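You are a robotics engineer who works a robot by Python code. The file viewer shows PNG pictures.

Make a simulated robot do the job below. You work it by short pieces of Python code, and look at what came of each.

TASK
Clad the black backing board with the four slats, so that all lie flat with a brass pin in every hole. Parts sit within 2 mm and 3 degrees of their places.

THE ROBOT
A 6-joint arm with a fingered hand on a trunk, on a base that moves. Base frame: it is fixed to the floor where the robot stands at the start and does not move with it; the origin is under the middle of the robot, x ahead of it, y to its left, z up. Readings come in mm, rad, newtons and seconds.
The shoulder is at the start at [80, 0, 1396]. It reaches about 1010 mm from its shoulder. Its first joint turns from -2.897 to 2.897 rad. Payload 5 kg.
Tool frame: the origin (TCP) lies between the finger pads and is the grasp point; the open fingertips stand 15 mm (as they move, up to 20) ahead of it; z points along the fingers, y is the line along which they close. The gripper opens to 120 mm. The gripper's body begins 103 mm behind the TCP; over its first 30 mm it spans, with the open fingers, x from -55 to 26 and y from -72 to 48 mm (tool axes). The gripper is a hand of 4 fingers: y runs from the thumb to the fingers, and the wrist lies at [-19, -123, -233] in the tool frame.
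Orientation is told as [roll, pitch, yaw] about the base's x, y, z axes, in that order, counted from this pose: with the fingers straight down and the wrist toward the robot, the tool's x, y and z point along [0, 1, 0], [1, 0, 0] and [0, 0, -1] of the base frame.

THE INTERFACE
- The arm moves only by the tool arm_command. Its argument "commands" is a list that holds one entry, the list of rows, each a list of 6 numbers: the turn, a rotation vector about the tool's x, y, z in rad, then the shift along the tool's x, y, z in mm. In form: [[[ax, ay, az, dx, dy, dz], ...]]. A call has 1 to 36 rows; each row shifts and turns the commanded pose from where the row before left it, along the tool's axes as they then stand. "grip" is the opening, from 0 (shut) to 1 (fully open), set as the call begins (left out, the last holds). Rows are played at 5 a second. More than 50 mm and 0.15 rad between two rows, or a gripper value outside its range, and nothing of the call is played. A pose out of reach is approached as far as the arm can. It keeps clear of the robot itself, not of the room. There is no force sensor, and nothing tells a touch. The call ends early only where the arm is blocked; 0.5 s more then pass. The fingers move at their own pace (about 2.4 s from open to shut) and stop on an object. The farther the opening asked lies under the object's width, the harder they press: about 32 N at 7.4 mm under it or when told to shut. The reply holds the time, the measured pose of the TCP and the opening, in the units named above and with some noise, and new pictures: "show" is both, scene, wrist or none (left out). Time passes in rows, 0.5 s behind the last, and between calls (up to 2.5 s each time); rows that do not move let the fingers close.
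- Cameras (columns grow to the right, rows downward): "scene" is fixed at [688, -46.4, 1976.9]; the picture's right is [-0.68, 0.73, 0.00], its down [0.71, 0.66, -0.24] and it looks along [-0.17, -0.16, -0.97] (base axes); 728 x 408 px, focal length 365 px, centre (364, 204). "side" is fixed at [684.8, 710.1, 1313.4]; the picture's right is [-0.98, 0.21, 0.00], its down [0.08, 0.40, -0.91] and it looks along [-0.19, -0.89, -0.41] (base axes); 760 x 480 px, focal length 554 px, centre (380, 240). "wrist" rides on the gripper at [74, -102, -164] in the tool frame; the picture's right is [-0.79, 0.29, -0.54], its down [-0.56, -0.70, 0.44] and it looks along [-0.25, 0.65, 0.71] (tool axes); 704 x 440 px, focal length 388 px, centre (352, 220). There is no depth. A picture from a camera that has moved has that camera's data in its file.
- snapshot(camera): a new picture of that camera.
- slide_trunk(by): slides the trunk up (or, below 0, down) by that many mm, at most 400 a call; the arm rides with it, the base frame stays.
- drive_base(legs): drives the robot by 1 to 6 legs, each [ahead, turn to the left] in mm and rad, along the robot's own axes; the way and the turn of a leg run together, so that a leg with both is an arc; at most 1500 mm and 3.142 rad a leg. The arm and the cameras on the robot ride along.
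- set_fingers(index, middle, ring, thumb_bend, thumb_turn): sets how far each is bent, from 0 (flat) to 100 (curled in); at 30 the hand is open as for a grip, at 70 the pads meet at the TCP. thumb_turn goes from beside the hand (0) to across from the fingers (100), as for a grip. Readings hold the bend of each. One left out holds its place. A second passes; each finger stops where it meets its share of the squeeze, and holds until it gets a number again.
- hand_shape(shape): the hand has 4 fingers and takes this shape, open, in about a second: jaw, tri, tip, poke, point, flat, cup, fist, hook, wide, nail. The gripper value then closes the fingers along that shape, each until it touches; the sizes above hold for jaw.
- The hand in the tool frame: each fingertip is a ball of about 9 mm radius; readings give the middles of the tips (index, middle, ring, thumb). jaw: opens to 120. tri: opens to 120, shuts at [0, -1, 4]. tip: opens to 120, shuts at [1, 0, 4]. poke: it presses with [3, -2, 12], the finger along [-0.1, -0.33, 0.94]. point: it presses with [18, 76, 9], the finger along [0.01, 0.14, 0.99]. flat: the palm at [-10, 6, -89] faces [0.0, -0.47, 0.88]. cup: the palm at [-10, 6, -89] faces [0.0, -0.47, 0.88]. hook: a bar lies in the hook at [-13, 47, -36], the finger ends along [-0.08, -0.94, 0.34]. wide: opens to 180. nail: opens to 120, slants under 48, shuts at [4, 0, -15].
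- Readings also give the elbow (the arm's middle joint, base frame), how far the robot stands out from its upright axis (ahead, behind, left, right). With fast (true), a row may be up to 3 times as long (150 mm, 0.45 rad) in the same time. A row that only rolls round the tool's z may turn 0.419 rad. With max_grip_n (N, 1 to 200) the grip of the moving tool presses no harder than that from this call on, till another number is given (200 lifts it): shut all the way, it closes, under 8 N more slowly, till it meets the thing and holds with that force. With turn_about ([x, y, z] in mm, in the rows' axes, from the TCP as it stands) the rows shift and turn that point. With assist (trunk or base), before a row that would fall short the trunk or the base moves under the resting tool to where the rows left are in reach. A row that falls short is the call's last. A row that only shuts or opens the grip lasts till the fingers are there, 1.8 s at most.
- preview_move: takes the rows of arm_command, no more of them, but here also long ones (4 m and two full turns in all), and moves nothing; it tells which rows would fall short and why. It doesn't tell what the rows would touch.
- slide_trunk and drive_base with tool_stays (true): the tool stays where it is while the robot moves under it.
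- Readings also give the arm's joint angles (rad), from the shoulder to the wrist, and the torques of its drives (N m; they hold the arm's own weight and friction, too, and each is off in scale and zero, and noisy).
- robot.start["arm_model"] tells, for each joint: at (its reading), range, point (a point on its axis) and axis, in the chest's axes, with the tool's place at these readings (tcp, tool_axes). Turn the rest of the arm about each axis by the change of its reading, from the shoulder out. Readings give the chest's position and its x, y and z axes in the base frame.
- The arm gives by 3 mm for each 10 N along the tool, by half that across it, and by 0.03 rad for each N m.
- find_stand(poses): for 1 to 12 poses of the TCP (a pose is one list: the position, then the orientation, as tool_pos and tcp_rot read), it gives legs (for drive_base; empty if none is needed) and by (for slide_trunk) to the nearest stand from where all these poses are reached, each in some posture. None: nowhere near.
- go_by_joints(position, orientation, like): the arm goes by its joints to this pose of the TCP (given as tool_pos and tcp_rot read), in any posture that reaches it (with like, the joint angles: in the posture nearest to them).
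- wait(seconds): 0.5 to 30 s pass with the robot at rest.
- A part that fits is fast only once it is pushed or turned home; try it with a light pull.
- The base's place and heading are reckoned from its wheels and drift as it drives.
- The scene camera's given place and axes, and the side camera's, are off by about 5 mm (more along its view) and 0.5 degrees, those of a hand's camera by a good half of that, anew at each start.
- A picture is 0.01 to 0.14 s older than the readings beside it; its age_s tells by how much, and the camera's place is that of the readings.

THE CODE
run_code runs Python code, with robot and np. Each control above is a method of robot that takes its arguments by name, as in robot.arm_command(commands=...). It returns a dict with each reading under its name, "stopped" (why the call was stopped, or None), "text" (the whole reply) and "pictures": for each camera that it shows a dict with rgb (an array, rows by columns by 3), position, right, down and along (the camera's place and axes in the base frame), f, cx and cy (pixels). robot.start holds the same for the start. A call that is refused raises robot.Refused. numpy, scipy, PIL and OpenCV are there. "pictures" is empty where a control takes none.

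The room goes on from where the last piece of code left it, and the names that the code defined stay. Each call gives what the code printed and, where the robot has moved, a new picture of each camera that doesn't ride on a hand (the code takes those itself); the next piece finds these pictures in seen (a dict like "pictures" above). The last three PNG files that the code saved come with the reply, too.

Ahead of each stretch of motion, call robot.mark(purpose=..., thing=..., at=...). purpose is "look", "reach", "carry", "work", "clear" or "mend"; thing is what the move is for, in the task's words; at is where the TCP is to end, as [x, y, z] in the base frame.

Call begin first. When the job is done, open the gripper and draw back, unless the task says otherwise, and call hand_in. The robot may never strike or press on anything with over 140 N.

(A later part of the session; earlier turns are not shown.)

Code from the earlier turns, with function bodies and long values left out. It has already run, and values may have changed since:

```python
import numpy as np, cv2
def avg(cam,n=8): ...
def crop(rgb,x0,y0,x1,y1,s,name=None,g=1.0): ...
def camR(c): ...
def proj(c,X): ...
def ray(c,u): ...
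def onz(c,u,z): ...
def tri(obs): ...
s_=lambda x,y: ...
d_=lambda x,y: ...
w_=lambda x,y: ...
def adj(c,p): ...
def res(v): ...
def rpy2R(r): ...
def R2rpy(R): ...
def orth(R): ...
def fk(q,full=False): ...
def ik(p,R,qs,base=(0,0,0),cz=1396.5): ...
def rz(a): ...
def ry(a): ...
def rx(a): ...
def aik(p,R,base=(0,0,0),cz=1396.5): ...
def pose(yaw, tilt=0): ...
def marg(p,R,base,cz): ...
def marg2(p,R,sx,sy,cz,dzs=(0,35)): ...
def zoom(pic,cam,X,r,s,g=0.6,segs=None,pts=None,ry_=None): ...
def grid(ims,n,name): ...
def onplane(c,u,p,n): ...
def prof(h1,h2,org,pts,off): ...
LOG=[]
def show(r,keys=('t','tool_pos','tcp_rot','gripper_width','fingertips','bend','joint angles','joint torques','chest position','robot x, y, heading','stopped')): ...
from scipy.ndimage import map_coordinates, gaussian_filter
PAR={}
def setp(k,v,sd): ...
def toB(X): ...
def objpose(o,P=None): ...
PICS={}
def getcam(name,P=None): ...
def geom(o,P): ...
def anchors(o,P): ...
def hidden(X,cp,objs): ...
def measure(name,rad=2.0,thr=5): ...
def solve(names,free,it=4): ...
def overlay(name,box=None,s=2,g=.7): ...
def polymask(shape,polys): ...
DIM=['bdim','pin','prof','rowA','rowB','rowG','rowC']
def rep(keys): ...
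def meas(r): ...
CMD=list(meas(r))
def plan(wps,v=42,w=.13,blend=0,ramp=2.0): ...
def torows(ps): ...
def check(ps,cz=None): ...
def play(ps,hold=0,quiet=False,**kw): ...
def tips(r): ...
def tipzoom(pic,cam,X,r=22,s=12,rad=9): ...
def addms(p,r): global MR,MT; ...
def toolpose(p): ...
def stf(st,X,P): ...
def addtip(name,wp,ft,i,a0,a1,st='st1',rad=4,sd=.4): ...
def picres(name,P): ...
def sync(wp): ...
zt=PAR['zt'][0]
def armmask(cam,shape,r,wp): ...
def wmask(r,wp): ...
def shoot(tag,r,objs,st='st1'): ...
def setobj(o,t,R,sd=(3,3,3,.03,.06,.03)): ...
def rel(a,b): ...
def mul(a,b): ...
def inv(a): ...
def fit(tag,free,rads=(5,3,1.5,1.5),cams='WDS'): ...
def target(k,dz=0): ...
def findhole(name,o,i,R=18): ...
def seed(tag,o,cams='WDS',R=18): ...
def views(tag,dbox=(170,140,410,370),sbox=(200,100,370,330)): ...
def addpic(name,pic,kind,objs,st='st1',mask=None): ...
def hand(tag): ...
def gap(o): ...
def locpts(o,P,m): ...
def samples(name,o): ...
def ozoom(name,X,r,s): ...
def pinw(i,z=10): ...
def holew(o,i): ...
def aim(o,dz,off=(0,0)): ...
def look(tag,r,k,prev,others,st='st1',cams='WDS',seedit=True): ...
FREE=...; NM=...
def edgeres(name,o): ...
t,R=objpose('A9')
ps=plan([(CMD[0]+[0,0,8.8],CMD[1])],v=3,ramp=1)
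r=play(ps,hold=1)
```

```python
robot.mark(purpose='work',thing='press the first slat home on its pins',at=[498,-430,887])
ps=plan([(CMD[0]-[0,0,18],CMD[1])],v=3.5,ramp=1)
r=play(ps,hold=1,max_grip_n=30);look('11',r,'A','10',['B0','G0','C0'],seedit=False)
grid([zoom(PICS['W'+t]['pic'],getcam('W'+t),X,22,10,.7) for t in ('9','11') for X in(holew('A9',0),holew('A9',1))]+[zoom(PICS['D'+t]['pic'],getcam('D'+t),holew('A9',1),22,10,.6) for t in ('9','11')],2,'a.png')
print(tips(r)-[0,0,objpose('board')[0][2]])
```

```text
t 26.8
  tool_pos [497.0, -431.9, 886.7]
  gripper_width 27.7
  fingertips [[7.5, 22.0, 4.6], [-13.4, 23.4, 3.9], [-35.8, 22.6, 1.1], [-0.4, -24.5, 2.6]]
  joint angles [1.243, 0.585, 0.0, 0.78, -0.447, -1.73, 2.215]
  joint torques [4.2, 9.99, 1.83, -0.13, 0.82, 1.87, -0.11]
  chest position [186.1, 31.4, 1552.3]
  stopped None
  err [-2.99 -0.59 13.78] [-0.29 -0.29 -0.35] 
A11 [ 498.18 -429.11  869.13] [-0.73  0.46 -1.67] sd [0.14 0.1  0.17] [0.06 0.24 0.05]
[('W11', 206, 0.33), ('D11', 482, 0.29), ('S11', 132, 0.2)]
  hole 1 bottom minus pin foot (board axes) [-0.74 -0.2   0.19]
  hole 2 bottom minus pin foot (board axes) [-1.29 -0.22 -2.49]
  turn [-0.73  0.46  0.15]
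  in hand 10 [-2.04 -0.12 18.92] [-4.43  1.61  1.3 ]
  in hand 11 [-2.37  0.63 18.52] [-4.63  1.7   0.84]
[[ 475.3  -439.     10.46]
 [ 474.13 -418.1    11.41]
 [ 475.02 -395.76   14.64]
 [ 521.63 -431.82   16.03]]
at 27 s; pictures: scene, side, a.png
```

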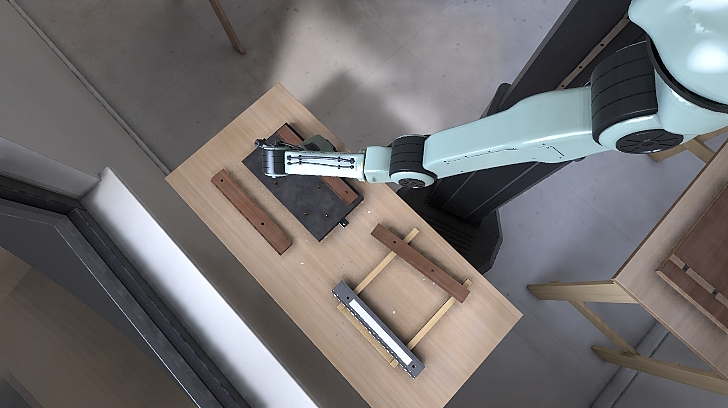

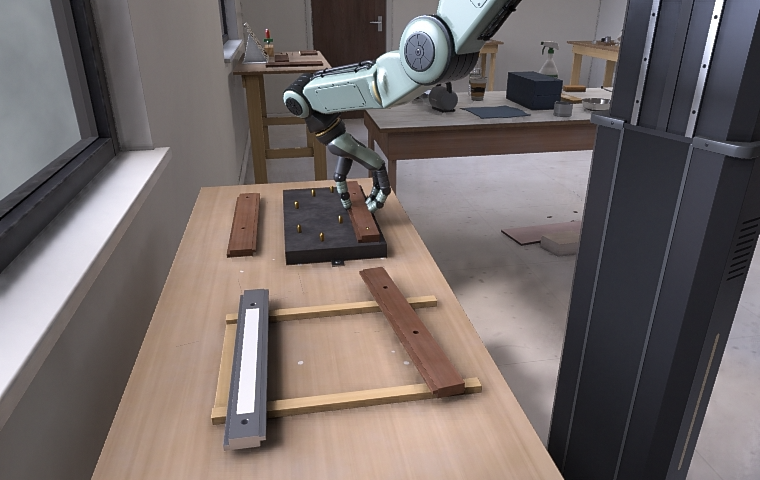

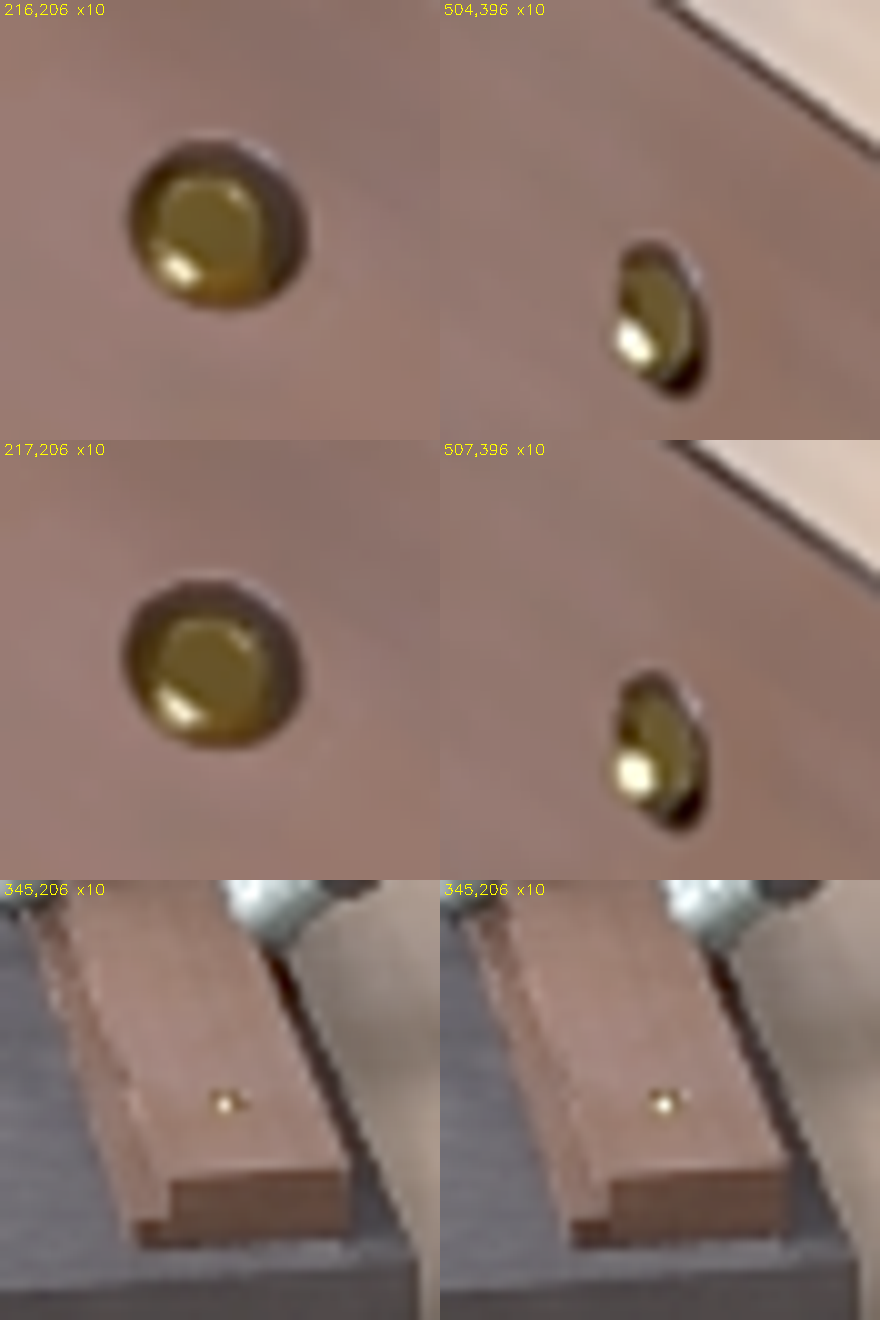

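```python
robot.mark(purpose='clear',thing='first slat',at=[560,-450,985])
ps=plan([(np.array([*CMD[0][:2],887.3]),CMD[1])],v=6,ramp=1)
r=play(ps,quiet=True)
r=play([],hold=2,grip=56/120)
p0=CMD[0].copy()
wps=[(p0+[0,0,35],CMD[1]),(p0+[25,-5,62],pose(-140,3)),([600,-462,975],pose(-60,0)),([640,-470,975],pose(-2,-3.9))]
ps=plan(wps,v=[18,35,40,40],w=.135,blend=1.);Q=check(ps);print(robot.preview_move(commands=[torows(ps)])['text'])
def prevstand(seq,base,cz=1552):
    "preview poses as they would lie for another stand"
    r=LOG[-1];ch=r['chest position'];ax=r['chest axes'][0];cur=(np.array([ch[0],ch[1],ch[2]]),rz(np.arctan2(ax[1],ax[0])))
    T=mul(cur,inv((np.array([base[0],base[1],cz]),rz(base[2]))))
    return [mul(T,(np.array(p,float),R)) for p,R in seq]
zb=objpose('board')[0][2]+.8
P2={'Bpick':([750,-480,zt+19],pose(-2,-3.9)),'Bplace':([546,-431,zb+19],pose(-2,-3.9)),'Bhigh':([546,-431,zb+70],pose(-2,-3.9)),'Gpick':([733,50,zt+31],pose(-2,-4.6)),'Gplace':([592,-432,zb+19],pose(-2,-4.6)),'Cpick':([503,14,zt+26],pose(186,4.5)),'Cup':([503,14,zt+60],pose(186,4.5)),'Cplace':([635,-433,zb+14],pose(-2,4.5))}
for sx,sy,h in[(170,-360,-55),(200,-380,-55),(200,-380,-70),(220,-380,-65)]:
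    h=np.radians(h);base=(sx-80*np.cos(h),sy-80*np.sin(h),h);print(np.round(base,2))
    for k,(p,R) in P2.items(): print('   ',k,*aik(p,R,base,1552))
```

```text
err [-2.09 -0.39  1.1 ] [-0.12 -0.24 -0.33] 
  t 29.4
  tool_pos [497.7, -431.7, 887.4]
  gripper_width 56.0
  fingertips [[7.9, 36.3, 4.6], [-14.3, 36.8, 5.4], [-36.1, 37.0, 0.0], [-0.1, -38.6, 4.4]]
  joint angles [1.243, 0.571, 0.0, 0.81, -0.447, -1.747, 2.208]
  joint torques [3.31, 25.28, 1.82, 7.04, -1.46, -0.78, -0.08]
  chest position [188.6, 27.1, 1553.2]
  stopped None
  err [-2.29 -0.39  0.1 ] [-0.11 -0.12 -0.39] 
rows 28 Dmax 716 qmin [ 1.18  0.25  0.    0.82 -0.59 -1.83 -1.2 ] qmax [ 1.45  0.57  0.    1.54  0.66 -1.13  2.2 ] step [0.02 0.05 0.   0.08 0.11 0.06 0.17]
every row is in reach
fingertips at the last pose, as now bent (base frame): [[675.0, -463.0, 973.0], [674.0, -485.0, 973.0], [673.0, -507.0, 978.0], [599.0, -468.0, 969.0]]
[ 124.11 -294.47   -0.96]
    Bpick [-0.66  0.22  0.    1.22  0.25 -0.77 -0.38] 657.0796286948466
    Bplace [-0.61 -0.31  0.    1.88  0.26 -0.9  -0.4 ] 505.3926025182554
    Bhigh [-0.61 -0.32  0.    2.04  0.24 -1.04 -0.36] 461.8690825996129
    Gpick [-1.71  0.63  0.    0.6  -0.71 -0.8   1.19] 737.0668798944782
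    Gplace [-0.66 -0.21  0.    1.8   0.23 -0.89 -0.34] 528.6146832768263
    Cpick [-1.71  0.68  0.    0.54  0.33 -1.69 -2.54] 740.8121502117124
    Cup [-1.71  0.61  0.    0.78  0.34 -1.85 -2.48] 720.9688937585956
    Cplace [-0.72 -0.02  0.    1.66  0.13 -1.08 -0.24] 564.2601785740073
[ 154.11 -314.47   -0.96]
    Bpick [-0.69  0.13  0.    1.35  0.22 -0.79 -0.34] 633.4198065891574
    Bplace [-0.65 -0.4   0.    1.94  0.24 -0.86 -0.36] 488.9669678146606
    Bhigh [-0.65 -0.41  0.    2.1   0.21 -1.01 -0.32] 443.83562542353013
    Gpick [-1.78  0.59  0.    0.67 -0.71 -0.87  1.22] 731.5202898998161
    Gplace [-0.7  -0.29  0.    1.86  0.2  -0.87 -0.3 ] 510.3604926653211
    Cpick [-1.77  0.64  0.    0.62  0.36 -1.71 -2.47] 734.9847035837512
    Cup [-1.77  0.58  0.    0.83  0.37 -1.85 -2.41] 714.979732837433
    Cplace [-0.75 -0.11  0.    1.74  0.1  -1.08 -0.19] 542.7125503652277
[ 172.64 -304.82   -1.22]
    Bpick [-0.95  0.13  0.    1.35  0.22 -0.79 -0.34] 633.3837713606456
    Bplace [-0.91 -0.4   0.    1.94  0.24 -0.86 -0.36] 488.94233604693176
    Bhigh [-0.91 -0.41  0.    2.1   0.21 -1.01 -0.32] 443.80848883303656
    Gpick [-2.04  0.59  0.    0.67 -0.71 -0.87  1.22] 731.5404019846591
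    Gplace [-0.96 -0.29  0.    1.86  0.2  -0.87 -0.3 ] 510.33370389107523
    Cpick [-2.03  0.64  0.    0.62  0.36 -1.71 -2.47] 735.0048962979271
    Cup [-2.03  0.58  0.    0.83  0.37 -1.85 -2.41] 715.0004905229919
    Cplace [-1.02 -0.11  0.    1.74  0.1  -1.08 -0.19] 542.6817397776247
[ 186.19 -307.5    -1.13]
    Bpick [-0.85  0.08  0.    1.41  0.23 -0.81 -0.35] 620.6154911788099
    Bplace [-0.8  -0.44  0.    1.97  0.26 -0.85 -0.41] 480.8396179172211
    Bhigh [-0.8  -0.46  0.    2.13  0.24 -0.99 -0.36] 434.86561710488445
    Gpick [-1.98  0.53  0.    0.78 -0.7  -0.92  1.2 ] 721.0429496883366
    Gplace [-0.85 -0.34  0.    1.9   0.22 -0.86 -0.33] 500.8518239015155
    Cpick [-1.97  0.57  0.    0.75  0.37 -1.75 -2.43] 724.1849140276391
    Cup [-1.97  0.53  0.    0.92  0.38 -1.88 -2.37] 703.8730663773204
    Cplace [-0.92 -0.15  0.    1.79  0.11 -1.08 -0.21] 530.7733061370765
at 29 s; pictures: scene, side
```

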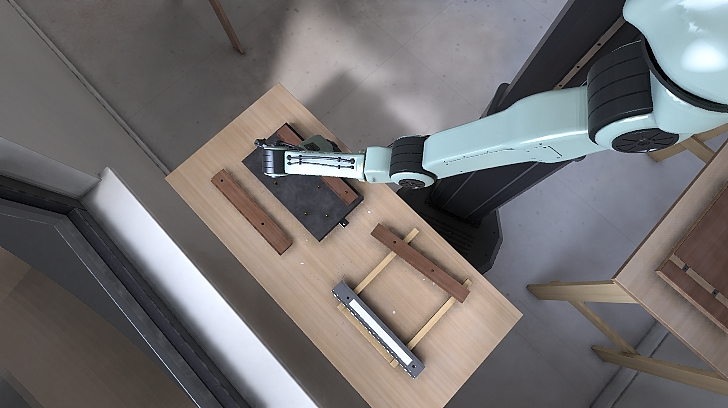

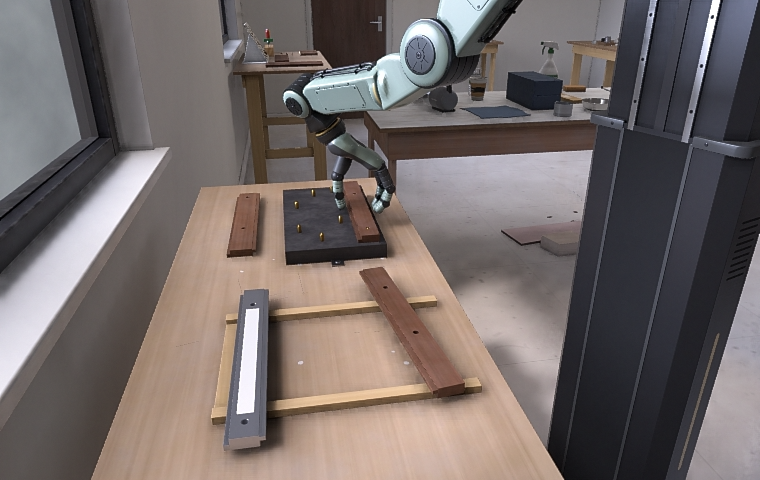

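```python
pre=[(p0+[0,0,35],CMD[1]),(p0+[25,-5,62],pose(-140,3)),(np.array([600,-462,975.]),pose(-60,0)),(np.array([640,-470,975.]),pose(-2,-3.9))]
for sx,sy,h in[(180,-360,-55),(200,-380,-65),(220,-380,-65),(220,-380,-80)]:
    h=np.radians(h);base=(sx-80*np.cos(h),sy-80*np.sin(h),h);print(sx,sy,np.round(base,2))
    s1=prevstand([P2[k] for k in('Bpick','Bhigh','Bplace','Bhigh','Gpick')],base)
    s2=prevstand([P2['Gplace'],([590,-250,950],pose(70,0)),([530,-60,930],pose(150,4)),P2['Cup'],P2['Cpick']],base)
    for s in(s1,s2):
        try: print('   ',robot.preview_move(commands=[torows(pre+s)])['text'].split('\n')[0][:400])
        except Exception as e: print('   refused',e)
```

```text
180 -360 [ 134.11 -294.47   -0.96]
    would fall short: row 5, 6, 7, 8, 9 (row 5: the arm would meet the robot's body; short by 519.0 mm and 0.628 rad; another posture of the arm reaches the last pose; with assist the robot looks for a place from which the rows are in reach)
    would fall short: row 5, 6, 7, 8, 9 (row 5: the arm would meet the robot's body; short by 409.0 mm and 0.559 rad; another posture of the arm reaches the last pose; with assist the robot looks for a place from which the rows are in reach)
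200 -380 [ 166.19 -307.5    -1.13]
    would fall short: row 5, 6, 7, 8, 9 (row 5: the arm would meet the robot's body; short by 577.0 mm and 0.768 rad; another posture of the arm reaches the last pose; with assist the robot looks for a place from which the rows are in reach)
    would fall short: row 5, 6, 7, 8, 9 (row 5: the arm would meet the robot's body; short by 404.0 mm and 0.628 rad; another posture of the arm reaches the last pose; with assist the robot looks for a place from which the rows are in reach)
220 -380 [ 186.19 -307.5    -1.13]
    would fall short: row 5, 6, 7, 8, 9 (row 5: the arm would meet the robot's body; short by 556.0 mm and 0.75 rad; another posture of the arm reaches the last pose; with assist the robot looks for a place from which the rows are in reach)
    would fall short: row 5, 6, 7, 8, 9 (row 5: the arm would meet the robot's body; short by 379.0 mm and 0.576 rad; another posture of the arm reaches the last pose; with assist the robot looks for a place from which the rows are in reach)
220 -380 [ 206.11 -301.22   -1.4 ]
    would fall short: row 5, 6, 7, 8, 9 (row 5: the arm would meet the robot's body; short by 562.0 mm and 0.838 rad; no clear posture reaches the last pose from here; it does with the base -100.0 mm ahead and 0.0 to the left; it does with the tool turned by [-0.017, 0.262, 0.017] rad about the base axes; with assist the robot looks for a place from which the rows are in reach)
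    would fall short: row 5, 6, 7, 8, 9 (row 5: the arm would meet the robot's body; short by 329.0 mm and 0.576 rad; no clear posture reaches the last pose from here; it does with the base -100.0 mm ahead and 0.0 to the left; it does with the tool turned by [-0.052, 0.262, 0.017] rad about the base axes; with assist the robot looks for a place from which the rows are in reach)
at 29 s; pictures: scene, side
```

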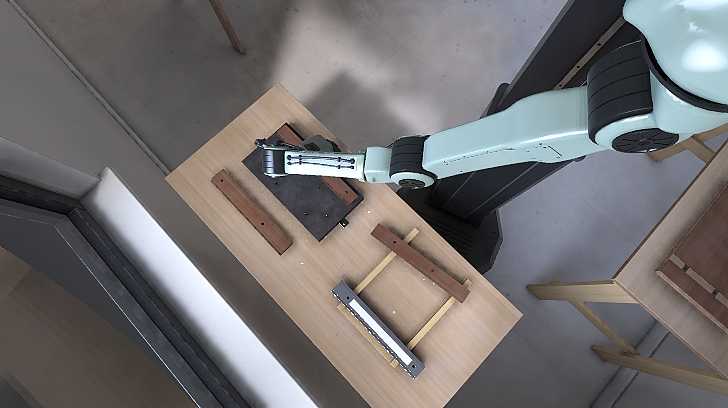

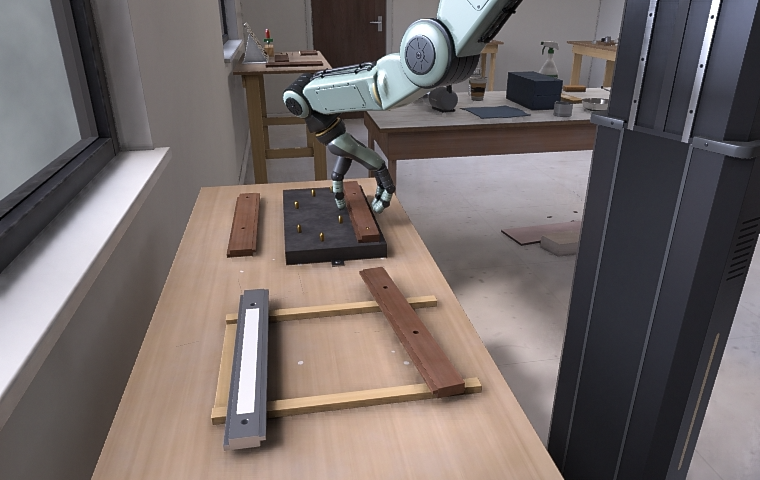

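```python
import re
def fkw(q):
    r=LOG[-1];ch=np.array(r['chest position']);ax=r['chest axes'][0];Z=rz(np.arctan2(ax[1],ax[0]));p,R=fk(np.array(q,float));return Z@p+ch,Z@R
def prevq(qs):
    t=robot.preview_move(commands=[torows(pre+[fkw(q) for q in qs])])['text'].split('\n')[0]
    m=re.search(r'short: row (\d+)',t);return (None,t) if not m else (int(m.group(1))-5,t)
for q1 in(0,-.4,-.7,-1.0,-1.3):
    qa=[[1.2,.3,0,1.6,.4,-1.3,-.6]]+[[a,.3,0,1.6,.2,-1.2,-.3] for a in np.linspace(.8,q1,5)]
    q2s=np.arange(.2,-.65,-.05);qs=qa+[[q1,b,0,1.75-.5*b,.2,-1.0,-.3] for b in q2s]
    i,t=prevq(qs);print(q1,None if i is None else np.round(qs[i],2),t[:20],t[t.find('('):][:90])
for q2 in(.3,.55):
    qa=[[a,q2,0,1.,.3,-1.5,-.3] for a in np.linspace(1.1,-1.3,7)]
    qs=qa+[[a,q2,0,1.,.3,-1.5,-.3] for a in np.arange(-1.4,-2.6,-.1)]
    i,t=prevq(qs);print(q2,None if i is None else np.round(qs[i],2),t[:20],t[t.find('('):][:90])
```

```text
0 [ 0.   -0.35  0.    1.92  0.2  -1.   -0.3 ] would fall short: ro (row 22: the arm would meet the robot's body; short by 21.0 mm and 0.017 rad; no clear pos
-0.4 [-0.4 -0.3  0.   1.9  0.2 -1.  -0.3] would fall short: ro (row 21: the arm would meet the robot's body; short by 5.0 mm and 0.0 rad; no clear postur
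-0.7 [-0.7  -0.35  0.    1.92  0.2  -1.   -0.3 ] would fall short: ro (row 22: the arm would meet the robot's body; short by 16.0 mm and 0.017 rad; no clear pos
-1.0 [-1.   -0.45  0.    1.98  0.2  -1.   -0.3 ] would fall short: ro (row 24: the arm would meet the robot's body; short by 11.0 mm and 0.017 rad; another post
-1.3 None every row is in reac h
0.3 [-2.2  0.3  0.   1.   0.3 -1.5 -0.3] would fall short: ro (row 20: the arm would meet the robot's body; short by 28.0 mm and 0.07 rad; no clear post
0.55 [-2.3   0.55  0.    1.    0.3  -1.5  -0.3 ] would fall short: ro (row 21: the arm would meet the robot's body; short by 55.0 mm and 0.105 rad; no clear pos
at 29 s; pictures: scene, side
```

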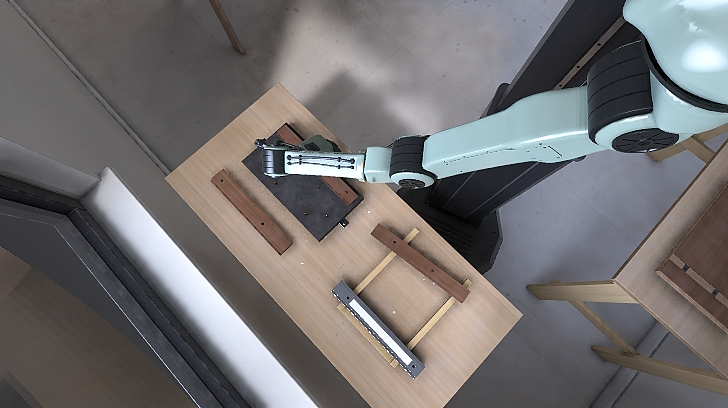

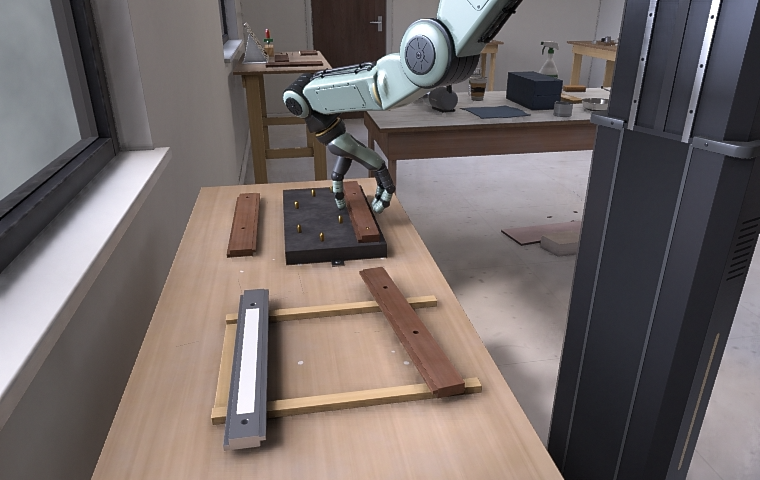

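```python
robot.mark(purpose='clear',thing='first slat',at=(p0+[0,0,40]).round(1).tolist())
r=play(plan([(p0+[0,0,40],CMD[1])],v=20,ramp=1),quiet=True)
yB=np.degrees(PAR['B0'][2]);pB=np.array([*PAR['B0'][:2],zt+19])
robot.mark(purpose='reach',thing='second slat (light brown)',at=pB.round(1).tolist())
r=robot.hand_shape(shape='tri');show(r,('t','tool_pos','gripper_width','fingertips','bend','stopped'))
wps=[(p0+[45,-10,65],pose(-135,2)),([660,-465,1000],pose(-60,-1)),([pB[0],pB[1],1035],pose(yB,-3.9))]
ps=plan(wps,v=40,w=.14,blend=1.);Q=check(ps);tx=robot.preview_move(commands=[torows(ps)])['text'];print(tx)
assert tx.startswith('every')
r=play(ps,grip=68/120)
r=robot.slide_trunk(by=-138);show(r)
setp('A',PAR['A9'],[1,1,1,.005,.01,.005])
W12=shoot('12',r,['board','A','B0','G0','C0']);fit('12',[],(3,2,1.5),'W');print(PAR['nW12'],hand('12')[0],np.degrees(R2rpy(hand('12')[1])))
views('12')
```

```text
err [-1.19 -0.09  1.4 ] [-0.11 -0.12 -0.39] 
  t 31.4
  tool_pos [498.6, -431.4, 928.6]
  gripper_width 119.3
  fingertips [[10.8, 66.5, 4.5], [-11.0, 68.1, 4.8], [-33.6, -8.9, -60.1], [0.0, -70.2, 2.0]]
  bend [30.0, 30.0, 92.0, 30.0, 97.0]
  stopped None
rows 25 Dmax 710 qmin [ 1.14  0.32  0.    0.88 -0.61 -1.87 -1.06] qmax [ 1.3   0.74  0.    1.48  0.61 -1.14  2.11] step [0.02 0.07 0.   0.11 0.11 0.06 0.16]
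every row is in reach
fingertips at the last pose, as now bent (base frame): [[814.0, -471.0, 1035.0], [815.0, -493.0, 1034.0], [733.0, -513.0, 1094.0], [677.0, -477.0, 1028.0]]
  t 36.8
  tool_pos [747.3, -481.4, 1035.1]
  gripper_width 68.0
  fingertips [[11.2, 42.5, 5.3], [-12.0, 43.1, 4.9], [-32.8, -8.3, -64.9], [-0.3, -43.8, 3.1]]
  joint angles [1.307, 0.745, 0.0, 0.881, 0.609, -1.241, -1.066]
  joint torques [3.45, 29.73, 1.87, 9.25, 1.06, 0.43, -0.03]
  chest position [188.5, 27.3, 1553.2]
  stopped None
  err [-2.1  -1.48  0.1 ] [-0.11  0.12  0.12] 
  t 39.0
  tool_pos [745.6, -479.9, 896.7]
  tcp_rot [-0.002, -0.066, -0.032]
  gripper_width 68.0
  fingertips [[11.2, 42.5, 5.3], [-12.0, 43.1, 4.9], [-32.8, -8.3, -64.9], [-0.3, -43.8, 3.1]]
  bend [47.0, 48.0, 95.0, 47.0, 100.0]
  joint angles [1.307, 0.744, 0.0, 0.878, 0.609, -1.236, -1.068]
  joint torques [3.22, 30.18, 1.53, 8.89, 1.06, 0.57, -0.07]
  chest position [186.2, 28.5, 1416.2]
  robot x, y, heading [185.5, 26.1, 0.293]
  stopped None
[('W12', 166, 0.46)]
[ 1.22  0.21 -0.22 -0.   -0.   -0.  ] [ 746.   -482.19  897.9 ] [-0.04 -3.9  -1.93]
at 39 s; pictures: scene, side, a.png, b.png
```

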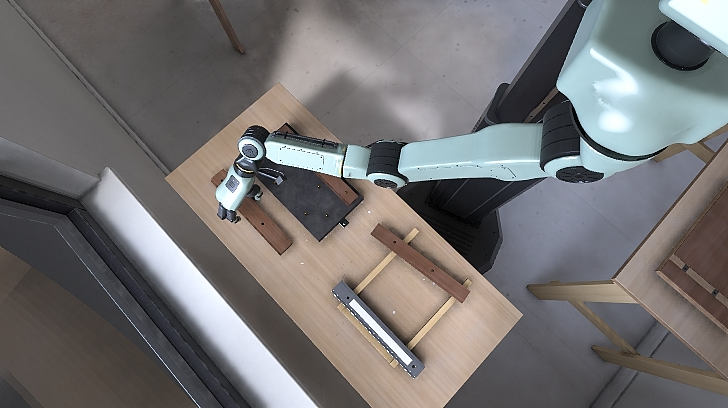

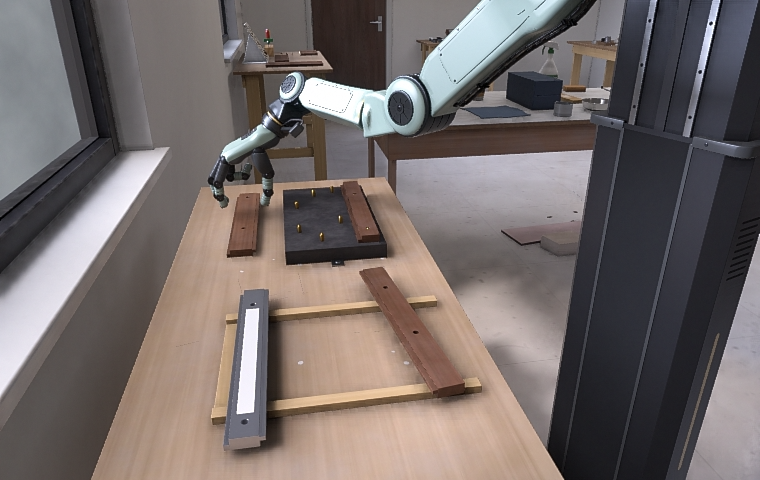

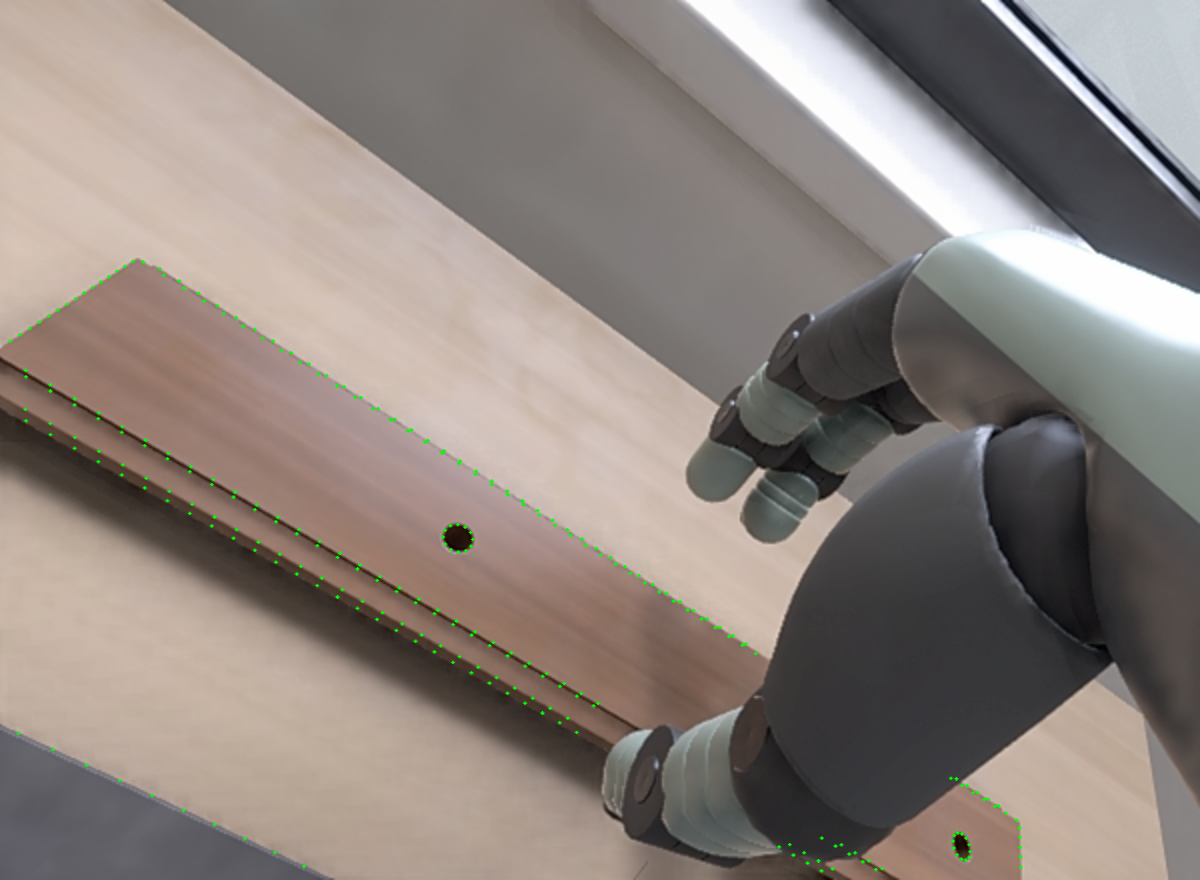

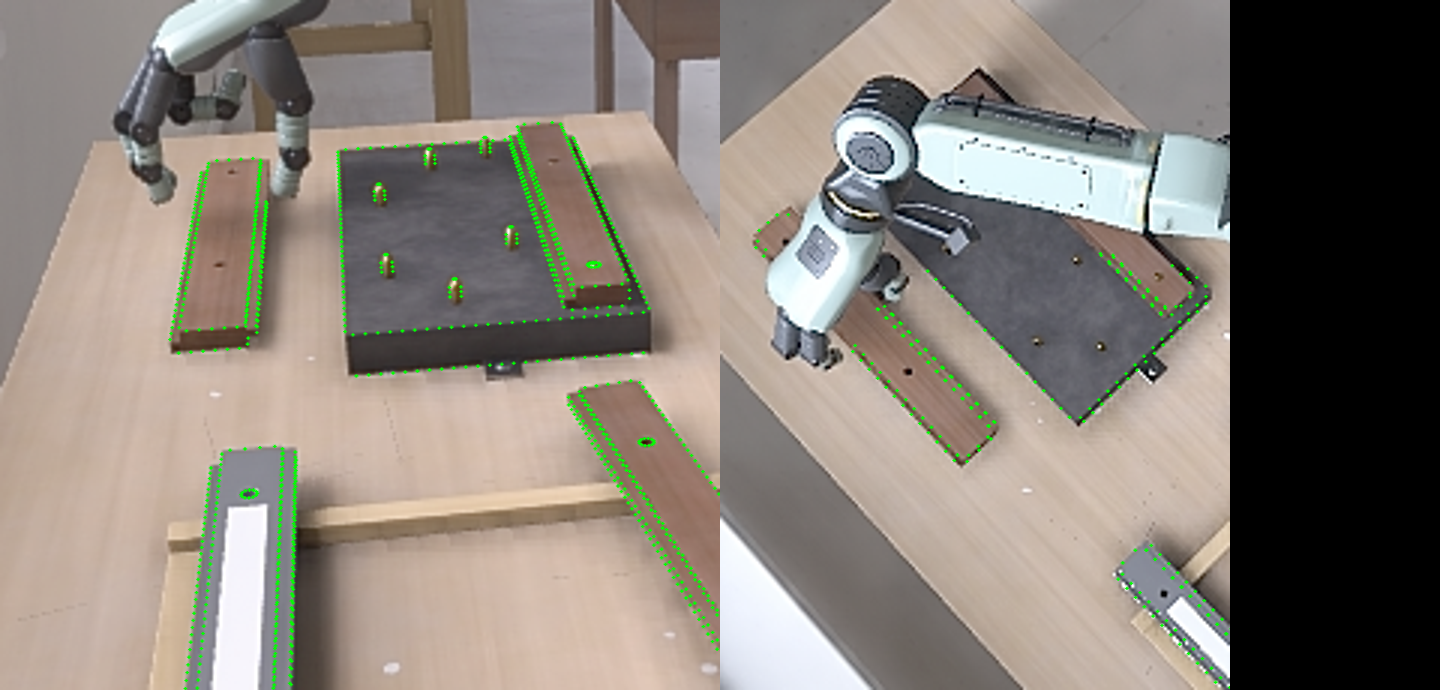

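```python
def addtip2(name,tag,i,a0,a1,rad=4,sd=.5):
    "fingertip outline, tied to the fitted hand pose"
    p=PICS[name];ft=np.array(PICS['W'+tag]['pic']['r']['fingertips'][i]);X=mul(hand(tag),(ft,np.eye(3)))[0];c=getcam(name);rr=PAR['rtip'][int(i==3)]
    if 'g' not in p: p['g']=gaussian_filter(p['pic']['fl'],(.5,.5,0))
    u=proj(c,X);rp=rr*c['f']/np.linalg.norm(X-c['position']);U=[]
    for a in np.radians(np.linspace(a0,a1,9)):
        n=np.array([np.cos(a),np.sin(a)]);s=rp+np.arange(-rad,rad+.01,.1)
        f=lambda ds:np.stack([map_coordinates(p['g'][...,ch],(u+(s+ds)[:,None]*n-.5).T[::-1],order=1) for ch in range(3)],-1)
        U.append(u+s[np.linalg.norm(f(.6)-f(-.6),axis=1).argmax()]*n)
    p.setdefault('tips2',[]).append((tag,ft,int(i==3),np.array(U),sd))
def handP(tag,P):
    P=dict(P);P['mount']=np.zeros(6);return toolpose(getcam('W'+tag,P))
_picres2=picres
def picres(name,P):
    r=[_picres2(name,P)];p=PICS[name]
    if p.get('tips2'):
        c=getcam(name,P)
        for tag,ft,k,U,sd in p['tips2']:
            t,R=handP(tag,P);v=t+R@ft-c['position'];r.append(np.array([np.linalg.norm(np.cross(ray(c,u),v))-P['rtip'][k] for u in U])/sd)
    if p['kind']=='w' and 'r' in p['pic']:
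        t,R=handP(name[1:],P);a,B=meas(p['pic']['r']);r.append((t-stf(p['st'],a,P))/.8)
    return np.concatenate(r)
addtip2('W12','12',0,40,190,rad=3,sd=.7);addtip2('W12','12',1,40,160,rad=3,sd=.7)
NM+=['W12','D12'];FREE+=['nW12','A']
for rad in(2.,1.5):
    for n in NM: measure(n,rad if n[0]=='W' else 1.3)
    SD=solve(NM,FREE+DIM,2)
rep(['mount','zt','board','B0','A','nW12']+DIM);gap('A');print(hand('12')[0],np.degrees(R2rpy(hand('12')[1])));edgeres('W12','B0')
T=np.array(r['fingertips'])@hand('12')[1].T+hand('12')[0];t,R=objpose('B0')
grid([tipzoom(W12,getcam('W12'),T[i],30,8,PAR['rtip'][int(i==3)]) for i in(0,1,3)]+[tipzoom(PICS['D12']['pic'],getcam('D0'),T[i],15,16,PAR['rtip'][int(i==3)]) for i in(0,3)]+[ozoom('W12',t+R@[-28,90,12],24,10)],3,'a.png')
```

```text
mount [-2.1618, -0.7157, -1.4349, -0.0051, 0.0068, 0.0006] sd [0.245, 0.275, 0.333, 0.001, 0.001, 0.001]
zt [840.9867] sd [0.311]
board [566.6647, -430.7852, -0.032] sd [0.184, 0.199, 0.001]
B0 [749.106, -479.5733, -0.0329] sd [0.205, 0.246, 0.001]
A [498.4461, -428.5302, 870.6074, -0.0015, 0.0044, -0.0341] sd [0.477, 0.931, 0.501, 0.002, 0.009, 0.003]
nW12 [0.2998, -0.1901, -0.1601, 0.0001, -0.0004, -0.0007] sd [0.301, 0.287, 0.257, 0.001, 0.001, 0.001]
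bdim [195.761, 363.3738, 29.1085] sd [0.18, 0.299, 0.096]
pin [3.7667, 16.3931, 2.5348, 13.5914] sd [0.022, 0.131, 0.105, 0.185]
prof [15.6619, 6.7574, 7.627, 13.4874, 339.5165, 4.1958] sd [0.054, 0.026, 0.069, 0.192, 0.256, 0.014]
rowA [-67.5815, -74.5759, 135.3844, 17.9331, 0.3835] sd [0.125, 0.158, 0.183, 0.025, 0.165]
rowB [-20.6724, -139.9788, 59.8145, 21.5418, -0.0979] sd [0.081, 0.129, 0.146, 0.075, 0.147]
rowG [25.3925, -119.885, 145.1966, 16.3361, 0.1586] sd [0.094, 0.179, 0.176, 0.059, 0.164]
rowC [67.8978, -45.1607, 95.167, 18.6907, -0.4618] sd [0.102, 0.158, 0.147, 0.087, 0.178]
rtip [8.3086, 10.366] sd [0.155, 0.224]
  hole 1 bottom minus pin foot (board axes) [-0.83  0.07  0.62]
  hole 2 bottom minus pin foot (board axes) [-0.4   0.07  0.32]
  turn [-0.08  0.25 -0.12]
[ 745.95 -481.48  897.53] [-0.13 -3.84 -1.91]
W12 B0 0 1 5 med -0.01 n [-1.    0.03] [ -21.5 -169.9   15.7   21.5 -169.9   15.7]
W12 B0 0 2 15 med 0.02 n [-0.55 -0.84] [-21.5 169.7  15.7  21.5 169.7  15.7]
W12 B0 0 3 3 med -0.40 n [-0.54  0.84] [  21.5 -169.9   15.7   21.5  169.7   15.7]
W12 B0 0 21 32 med -0.33 n [-0.49  0.87] [ -28.3 -169.9    7.8  -28.3  169.7    7.8]
W12 B0 0 24 30 med 0.02 n [-0.49  0.87] [ -28.3 -169.9   13.5  -28.3  169.7   13.5]
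W12 B0 1 0 12 med -0.05 n [-0.  0.] 
W12 B0 1 1 12 med 0.27 n [-0.01  0.  ]
at 39 s; pictures: a.png
```

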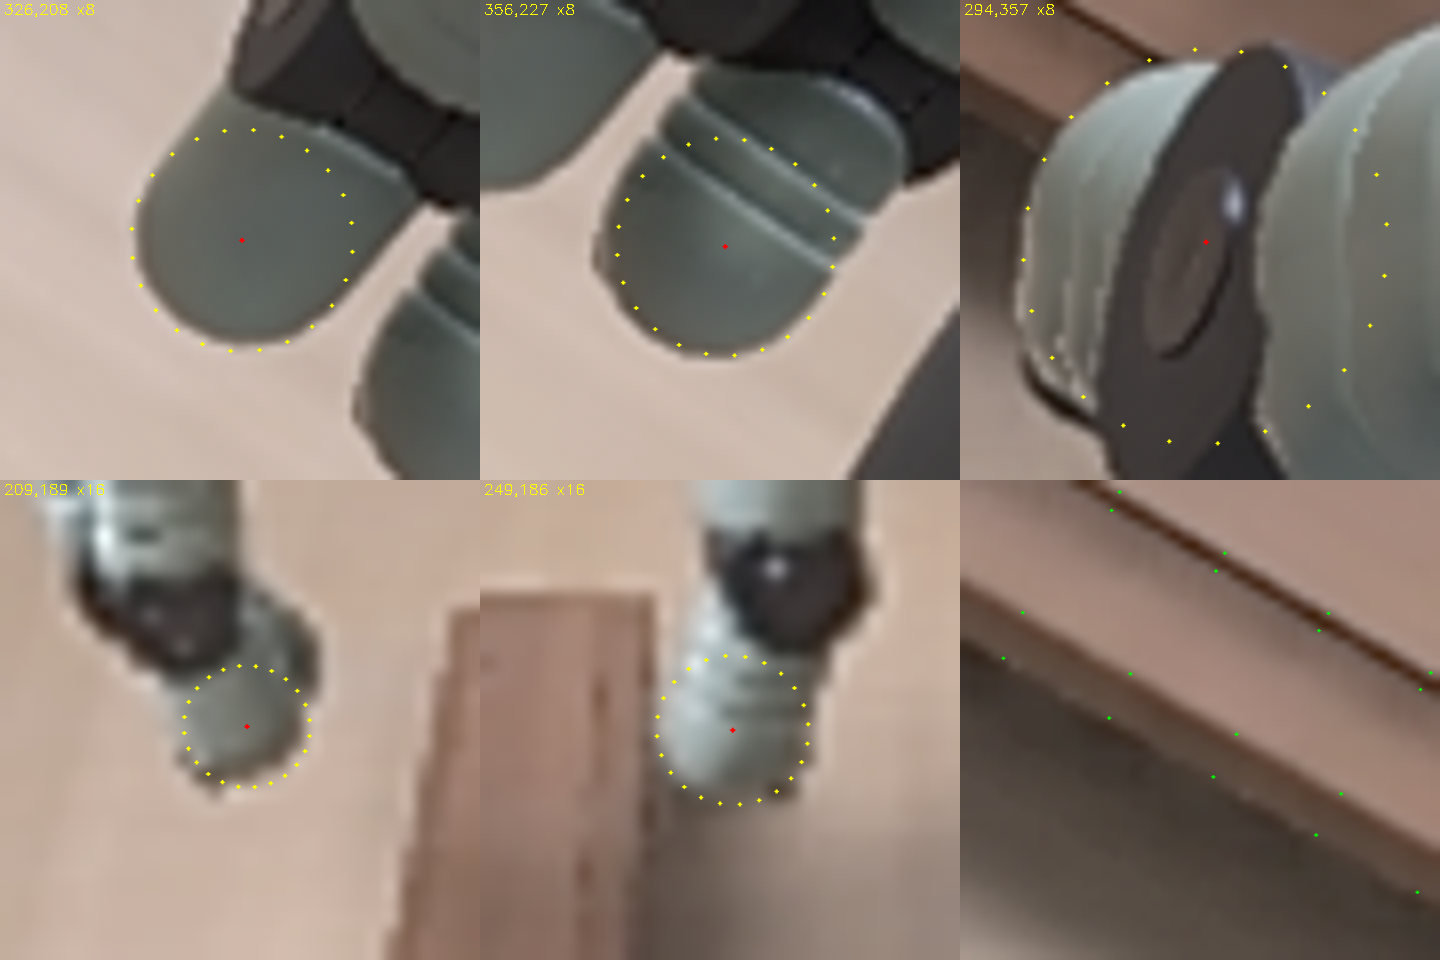

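```python
CMD[0],CMD[1]=hand('12');zt=PAR['zt'][0]
t,R=objpose('B0');pB=t+R@[-3.9,0,19.05];RB=pose(np.degrees(PAR['B0'][2]),-3.6)
ps=plan([(pB+[0,0,16],RB),(pB,RB)],v=[14,8],blend=.4);check(ps)
r=play(ps);W13=shoot('13',r,['board','A','B0','G0','C0']);fit('13',[],(3,2,1.5),'W')
def tipsin(tag,o):
    h=rel(objpose(o),hand(tag));print('tips in slat frame',np.array(PICS['W'+tag]['pic']['r']['fingertips'])[[0,1,2,3]]@h[1].T+h[0])
print(hand('13')[0]-pB);tipsin('13','B0');views('13')
```

```text
rows 6 Dmax 726 qmin [ 1.31  0.75  0.    0.73  0.61 -1.22 -1.15] qmax [ 1.31  0.77  0.    0.86  0.64 -1.13 -1.08] step [0.   0.   0.   0.04 0.01 0.03 0.02]
  t 40.6
  tool_pos [746.7, -480.1, 858.7]
  gripper_width 68.0
  fingertips [[11.2, 42.5, 5.3], [-12.0, 43.1, 4.9], [-32.8, -8.3, -64.9], [-0.3, -43.8, 3.1]]
  joint angles [1.307, 0.761, 0.0, 0.733, 0.641, -1.133, -1.147]
  joint torques [3.02, 30.36, 1.97, 9.35, 1.02, 0.44, -0.13]
  chest position [186.4, 28.3, 1416.1]
  stopped None
  err [ 1.49 -0.65 -1.34] [-0.12 -0.18  0.04] 
[('W13', 212, 0.27)]
[ 0.91 -1.03 -0.78]
tips in slat frame [[ 39.8   10.18  15.84]
 [ 40.37 -13.02  16.3 ]
 [-15.64 -33.72  82.5 ]
 [-46.45  -1.29  12.22]]
at 41 s; pictures: scene, side, a.png, b.png
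```

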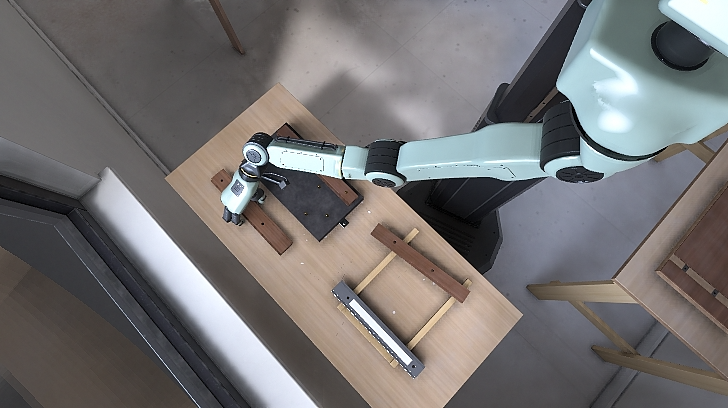

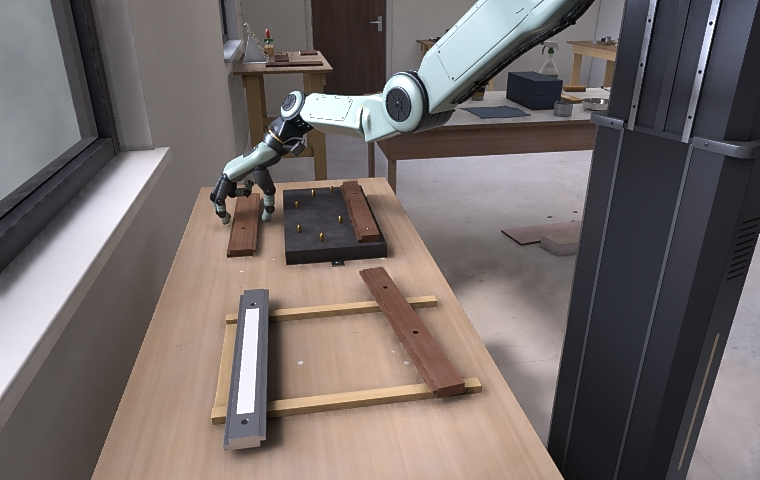

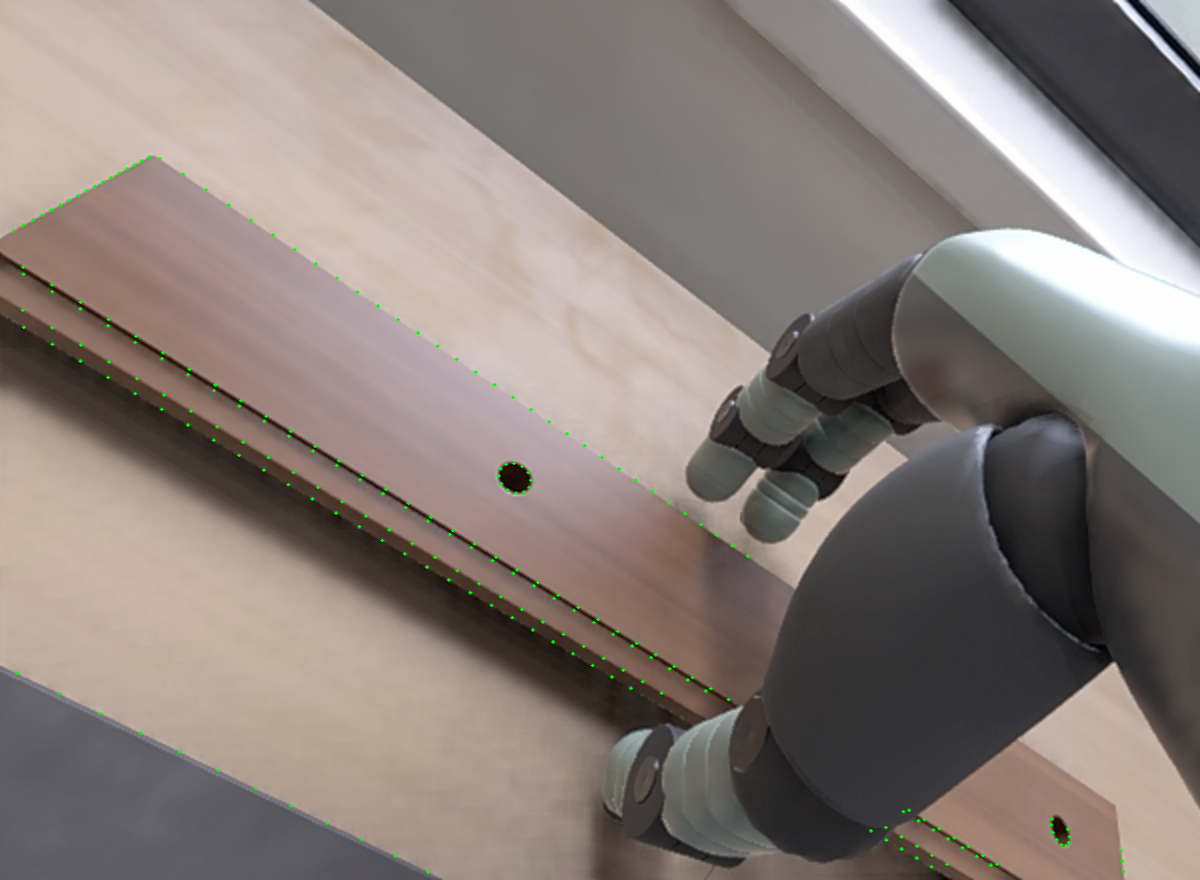

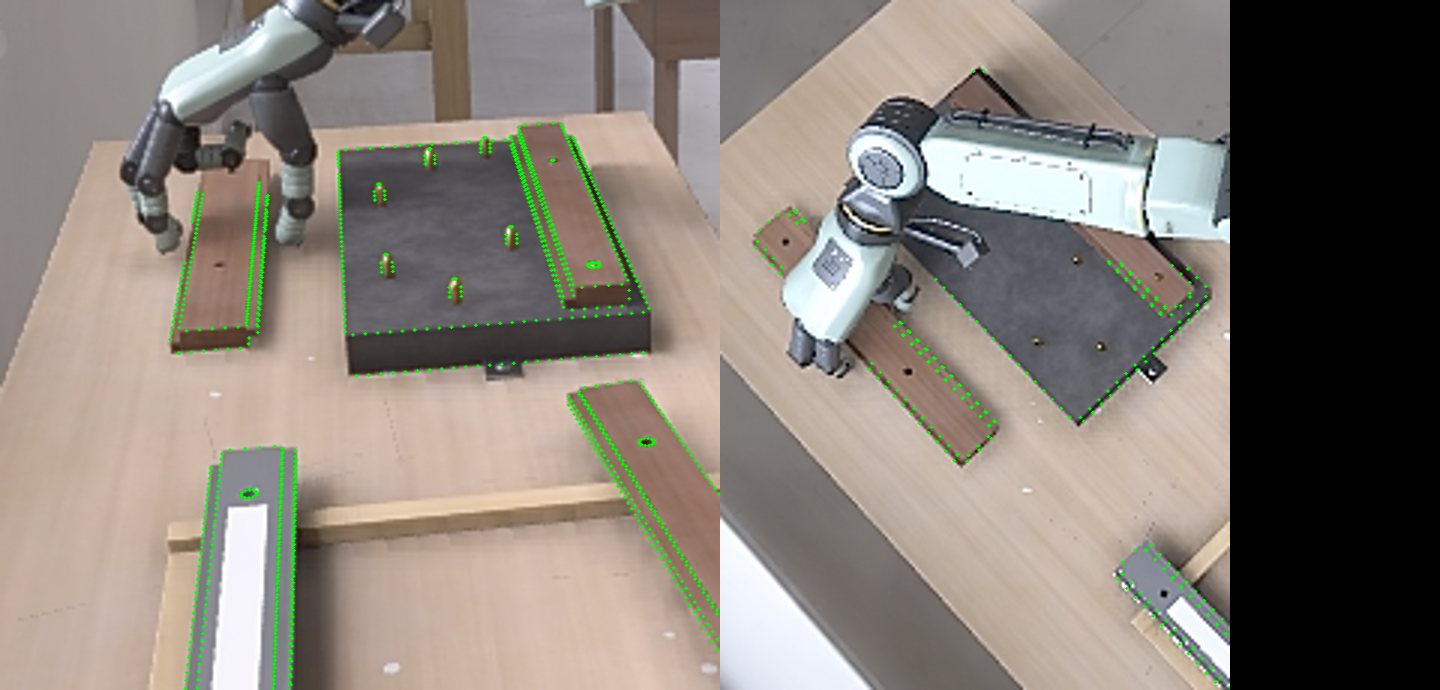

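```python
r=play([(CMD[0]+[-.8,.8,.7],CMD[1])],hold=5,grip=0,max_grip_n=20)
W14=shoot('14',r,['board','A','B14','G0','C0']);setobj('B14',*objpose('B0'));seed('14','B14');fit('14',['B14'],(3,3,1.5,1.5));tipsin('14','B14');print(PAR['B0'][:2],np.degrees(PAR['B0'][2]))
h=rel(objpose('B14'),hand('14'));tp=np.array(r['fingertips'])@h[1].T+h[0]
ok=r['gripper_width']>38 and tp[0,2]<18 and tp[3,2]<15.5
print(ok)
if ok:
    pt,Rt=mul(target('B',0),inv(rel(hand('14'),objpose('B14'))))
    robot.mark(purpose='carry',thing='second slat (light brown) to the second pin row',at=pt.round(1).tolist())
    ps=plan([(CMD[0]+[0,0,14],CMD[1]),(CMD[0]+[-4,1,42],CMD[1])],v=[8,16],blend=.4)
    r=play(ps);look('15',r,'B','14',['A','G0','C0']);tipsin('15','B15');views('15')
else: views('14')
```

```text
t 42.3
  tool_pos [744.5, -477.1, 860.2]
  gripper_width 44.0
  fingertips [[11.4, 29.3, 5.0], [-11.1, 32.6, 5.1], [-33.2, -7.8, -69.8], [-0.3, -32.8, 2.9]]
  joint angles [1.306, 0.749, 0.0, 0.759, 0.635, -1.141, -1.138]
  joint torques [3.64, 29.74, 1.68, 8.56, 0.81, 0.35, -0.16]
  chest position [186.4, 28.5, 1416.1]
  stopped None
  err [ 0.09  1.55 -0.54] [-0.13 -0.41  0.04] 
W14 [(0, [529.9, 417.1]), (1, [258.8, 244.0])]
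D14 [(1, [243.8, 228.4])]
S14 [(0, [222.2, 180.2]), (1, [263.1, 223.9])]
B14 [ 747.45 -479.29  841.02] [-0.01  0.32 -1.68] sd [0.11 0.37 0.27] [0.06 0.15 0.05]
[('W14', 199, 0.19), ('D14', 508, 0.25), ('S14', 121, 0.21)]
tips in slat frame [[ 27.43  12.36  16.81]
 [ 30.64 -10.15  17.  ]
 [-15.21 -31.92  88.8 ]
 [-34.7    0.88  14.39]]
[ 749.11 -479.57] -1.8843049306864093
True
  t 44.0
  tool_pos [742.6, -475.8, 901.6]
  gripper_width 13.3
  fingertips [[10.6, 16.4, 4.6], [-11.1, 16.1, 5.5], [-32.8, -9.3, -65.7], [0.4, -15.3, 3.9]]
  joint angles [1.309, 0.723, 0.0, 0.932, 0.6, -1.267, -1.047]
  joint torques [2.97, 30.0, 1.8, 8.53, 1.08, 0.56, -0.05]
  chest position [186.6, 28.4, 1416.1]
  stopped None
  err [ 2.19  1.85 -1.14] [ 0.    0.1  -0.01] 
W15 []
D15 []
S15 [(1, [262.0, 224.0])]
B15 [ 742.55 -474.18  879.88] [-0.23  2.53 -0.79] sd [0.74 0.52 1.17] [0.62 0.68 0.33]
[('W15', 54, 0.11), ('D15', 499, 0.25), ('S15', 119, 0.22)]
  hole 1 bottom minus pin foot (board axes) [200.43 -37.72  10.35]
  hole 2 bottom minus pin foot (board axes) [196.75 -37.75   9.54]
  turn [-0.26  2.53  1.05]
  in hand 14 [-1.03  0.71 19.78] [ 4.18  0.14 -0.21]
  in hand 15 [ 2.51 -1.05 21.91] [ 6.15 -0.32 -1.1 ]
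tips in slat frame [[ 15.64   7.67  19.13]
 [ 15.03 -14.01  18.06]
 [-18.26 -35.53  85.99]
 [-16.14  -1.91  16.37]]
at 44 s; pictures: scene, side, a.png, b.png
```

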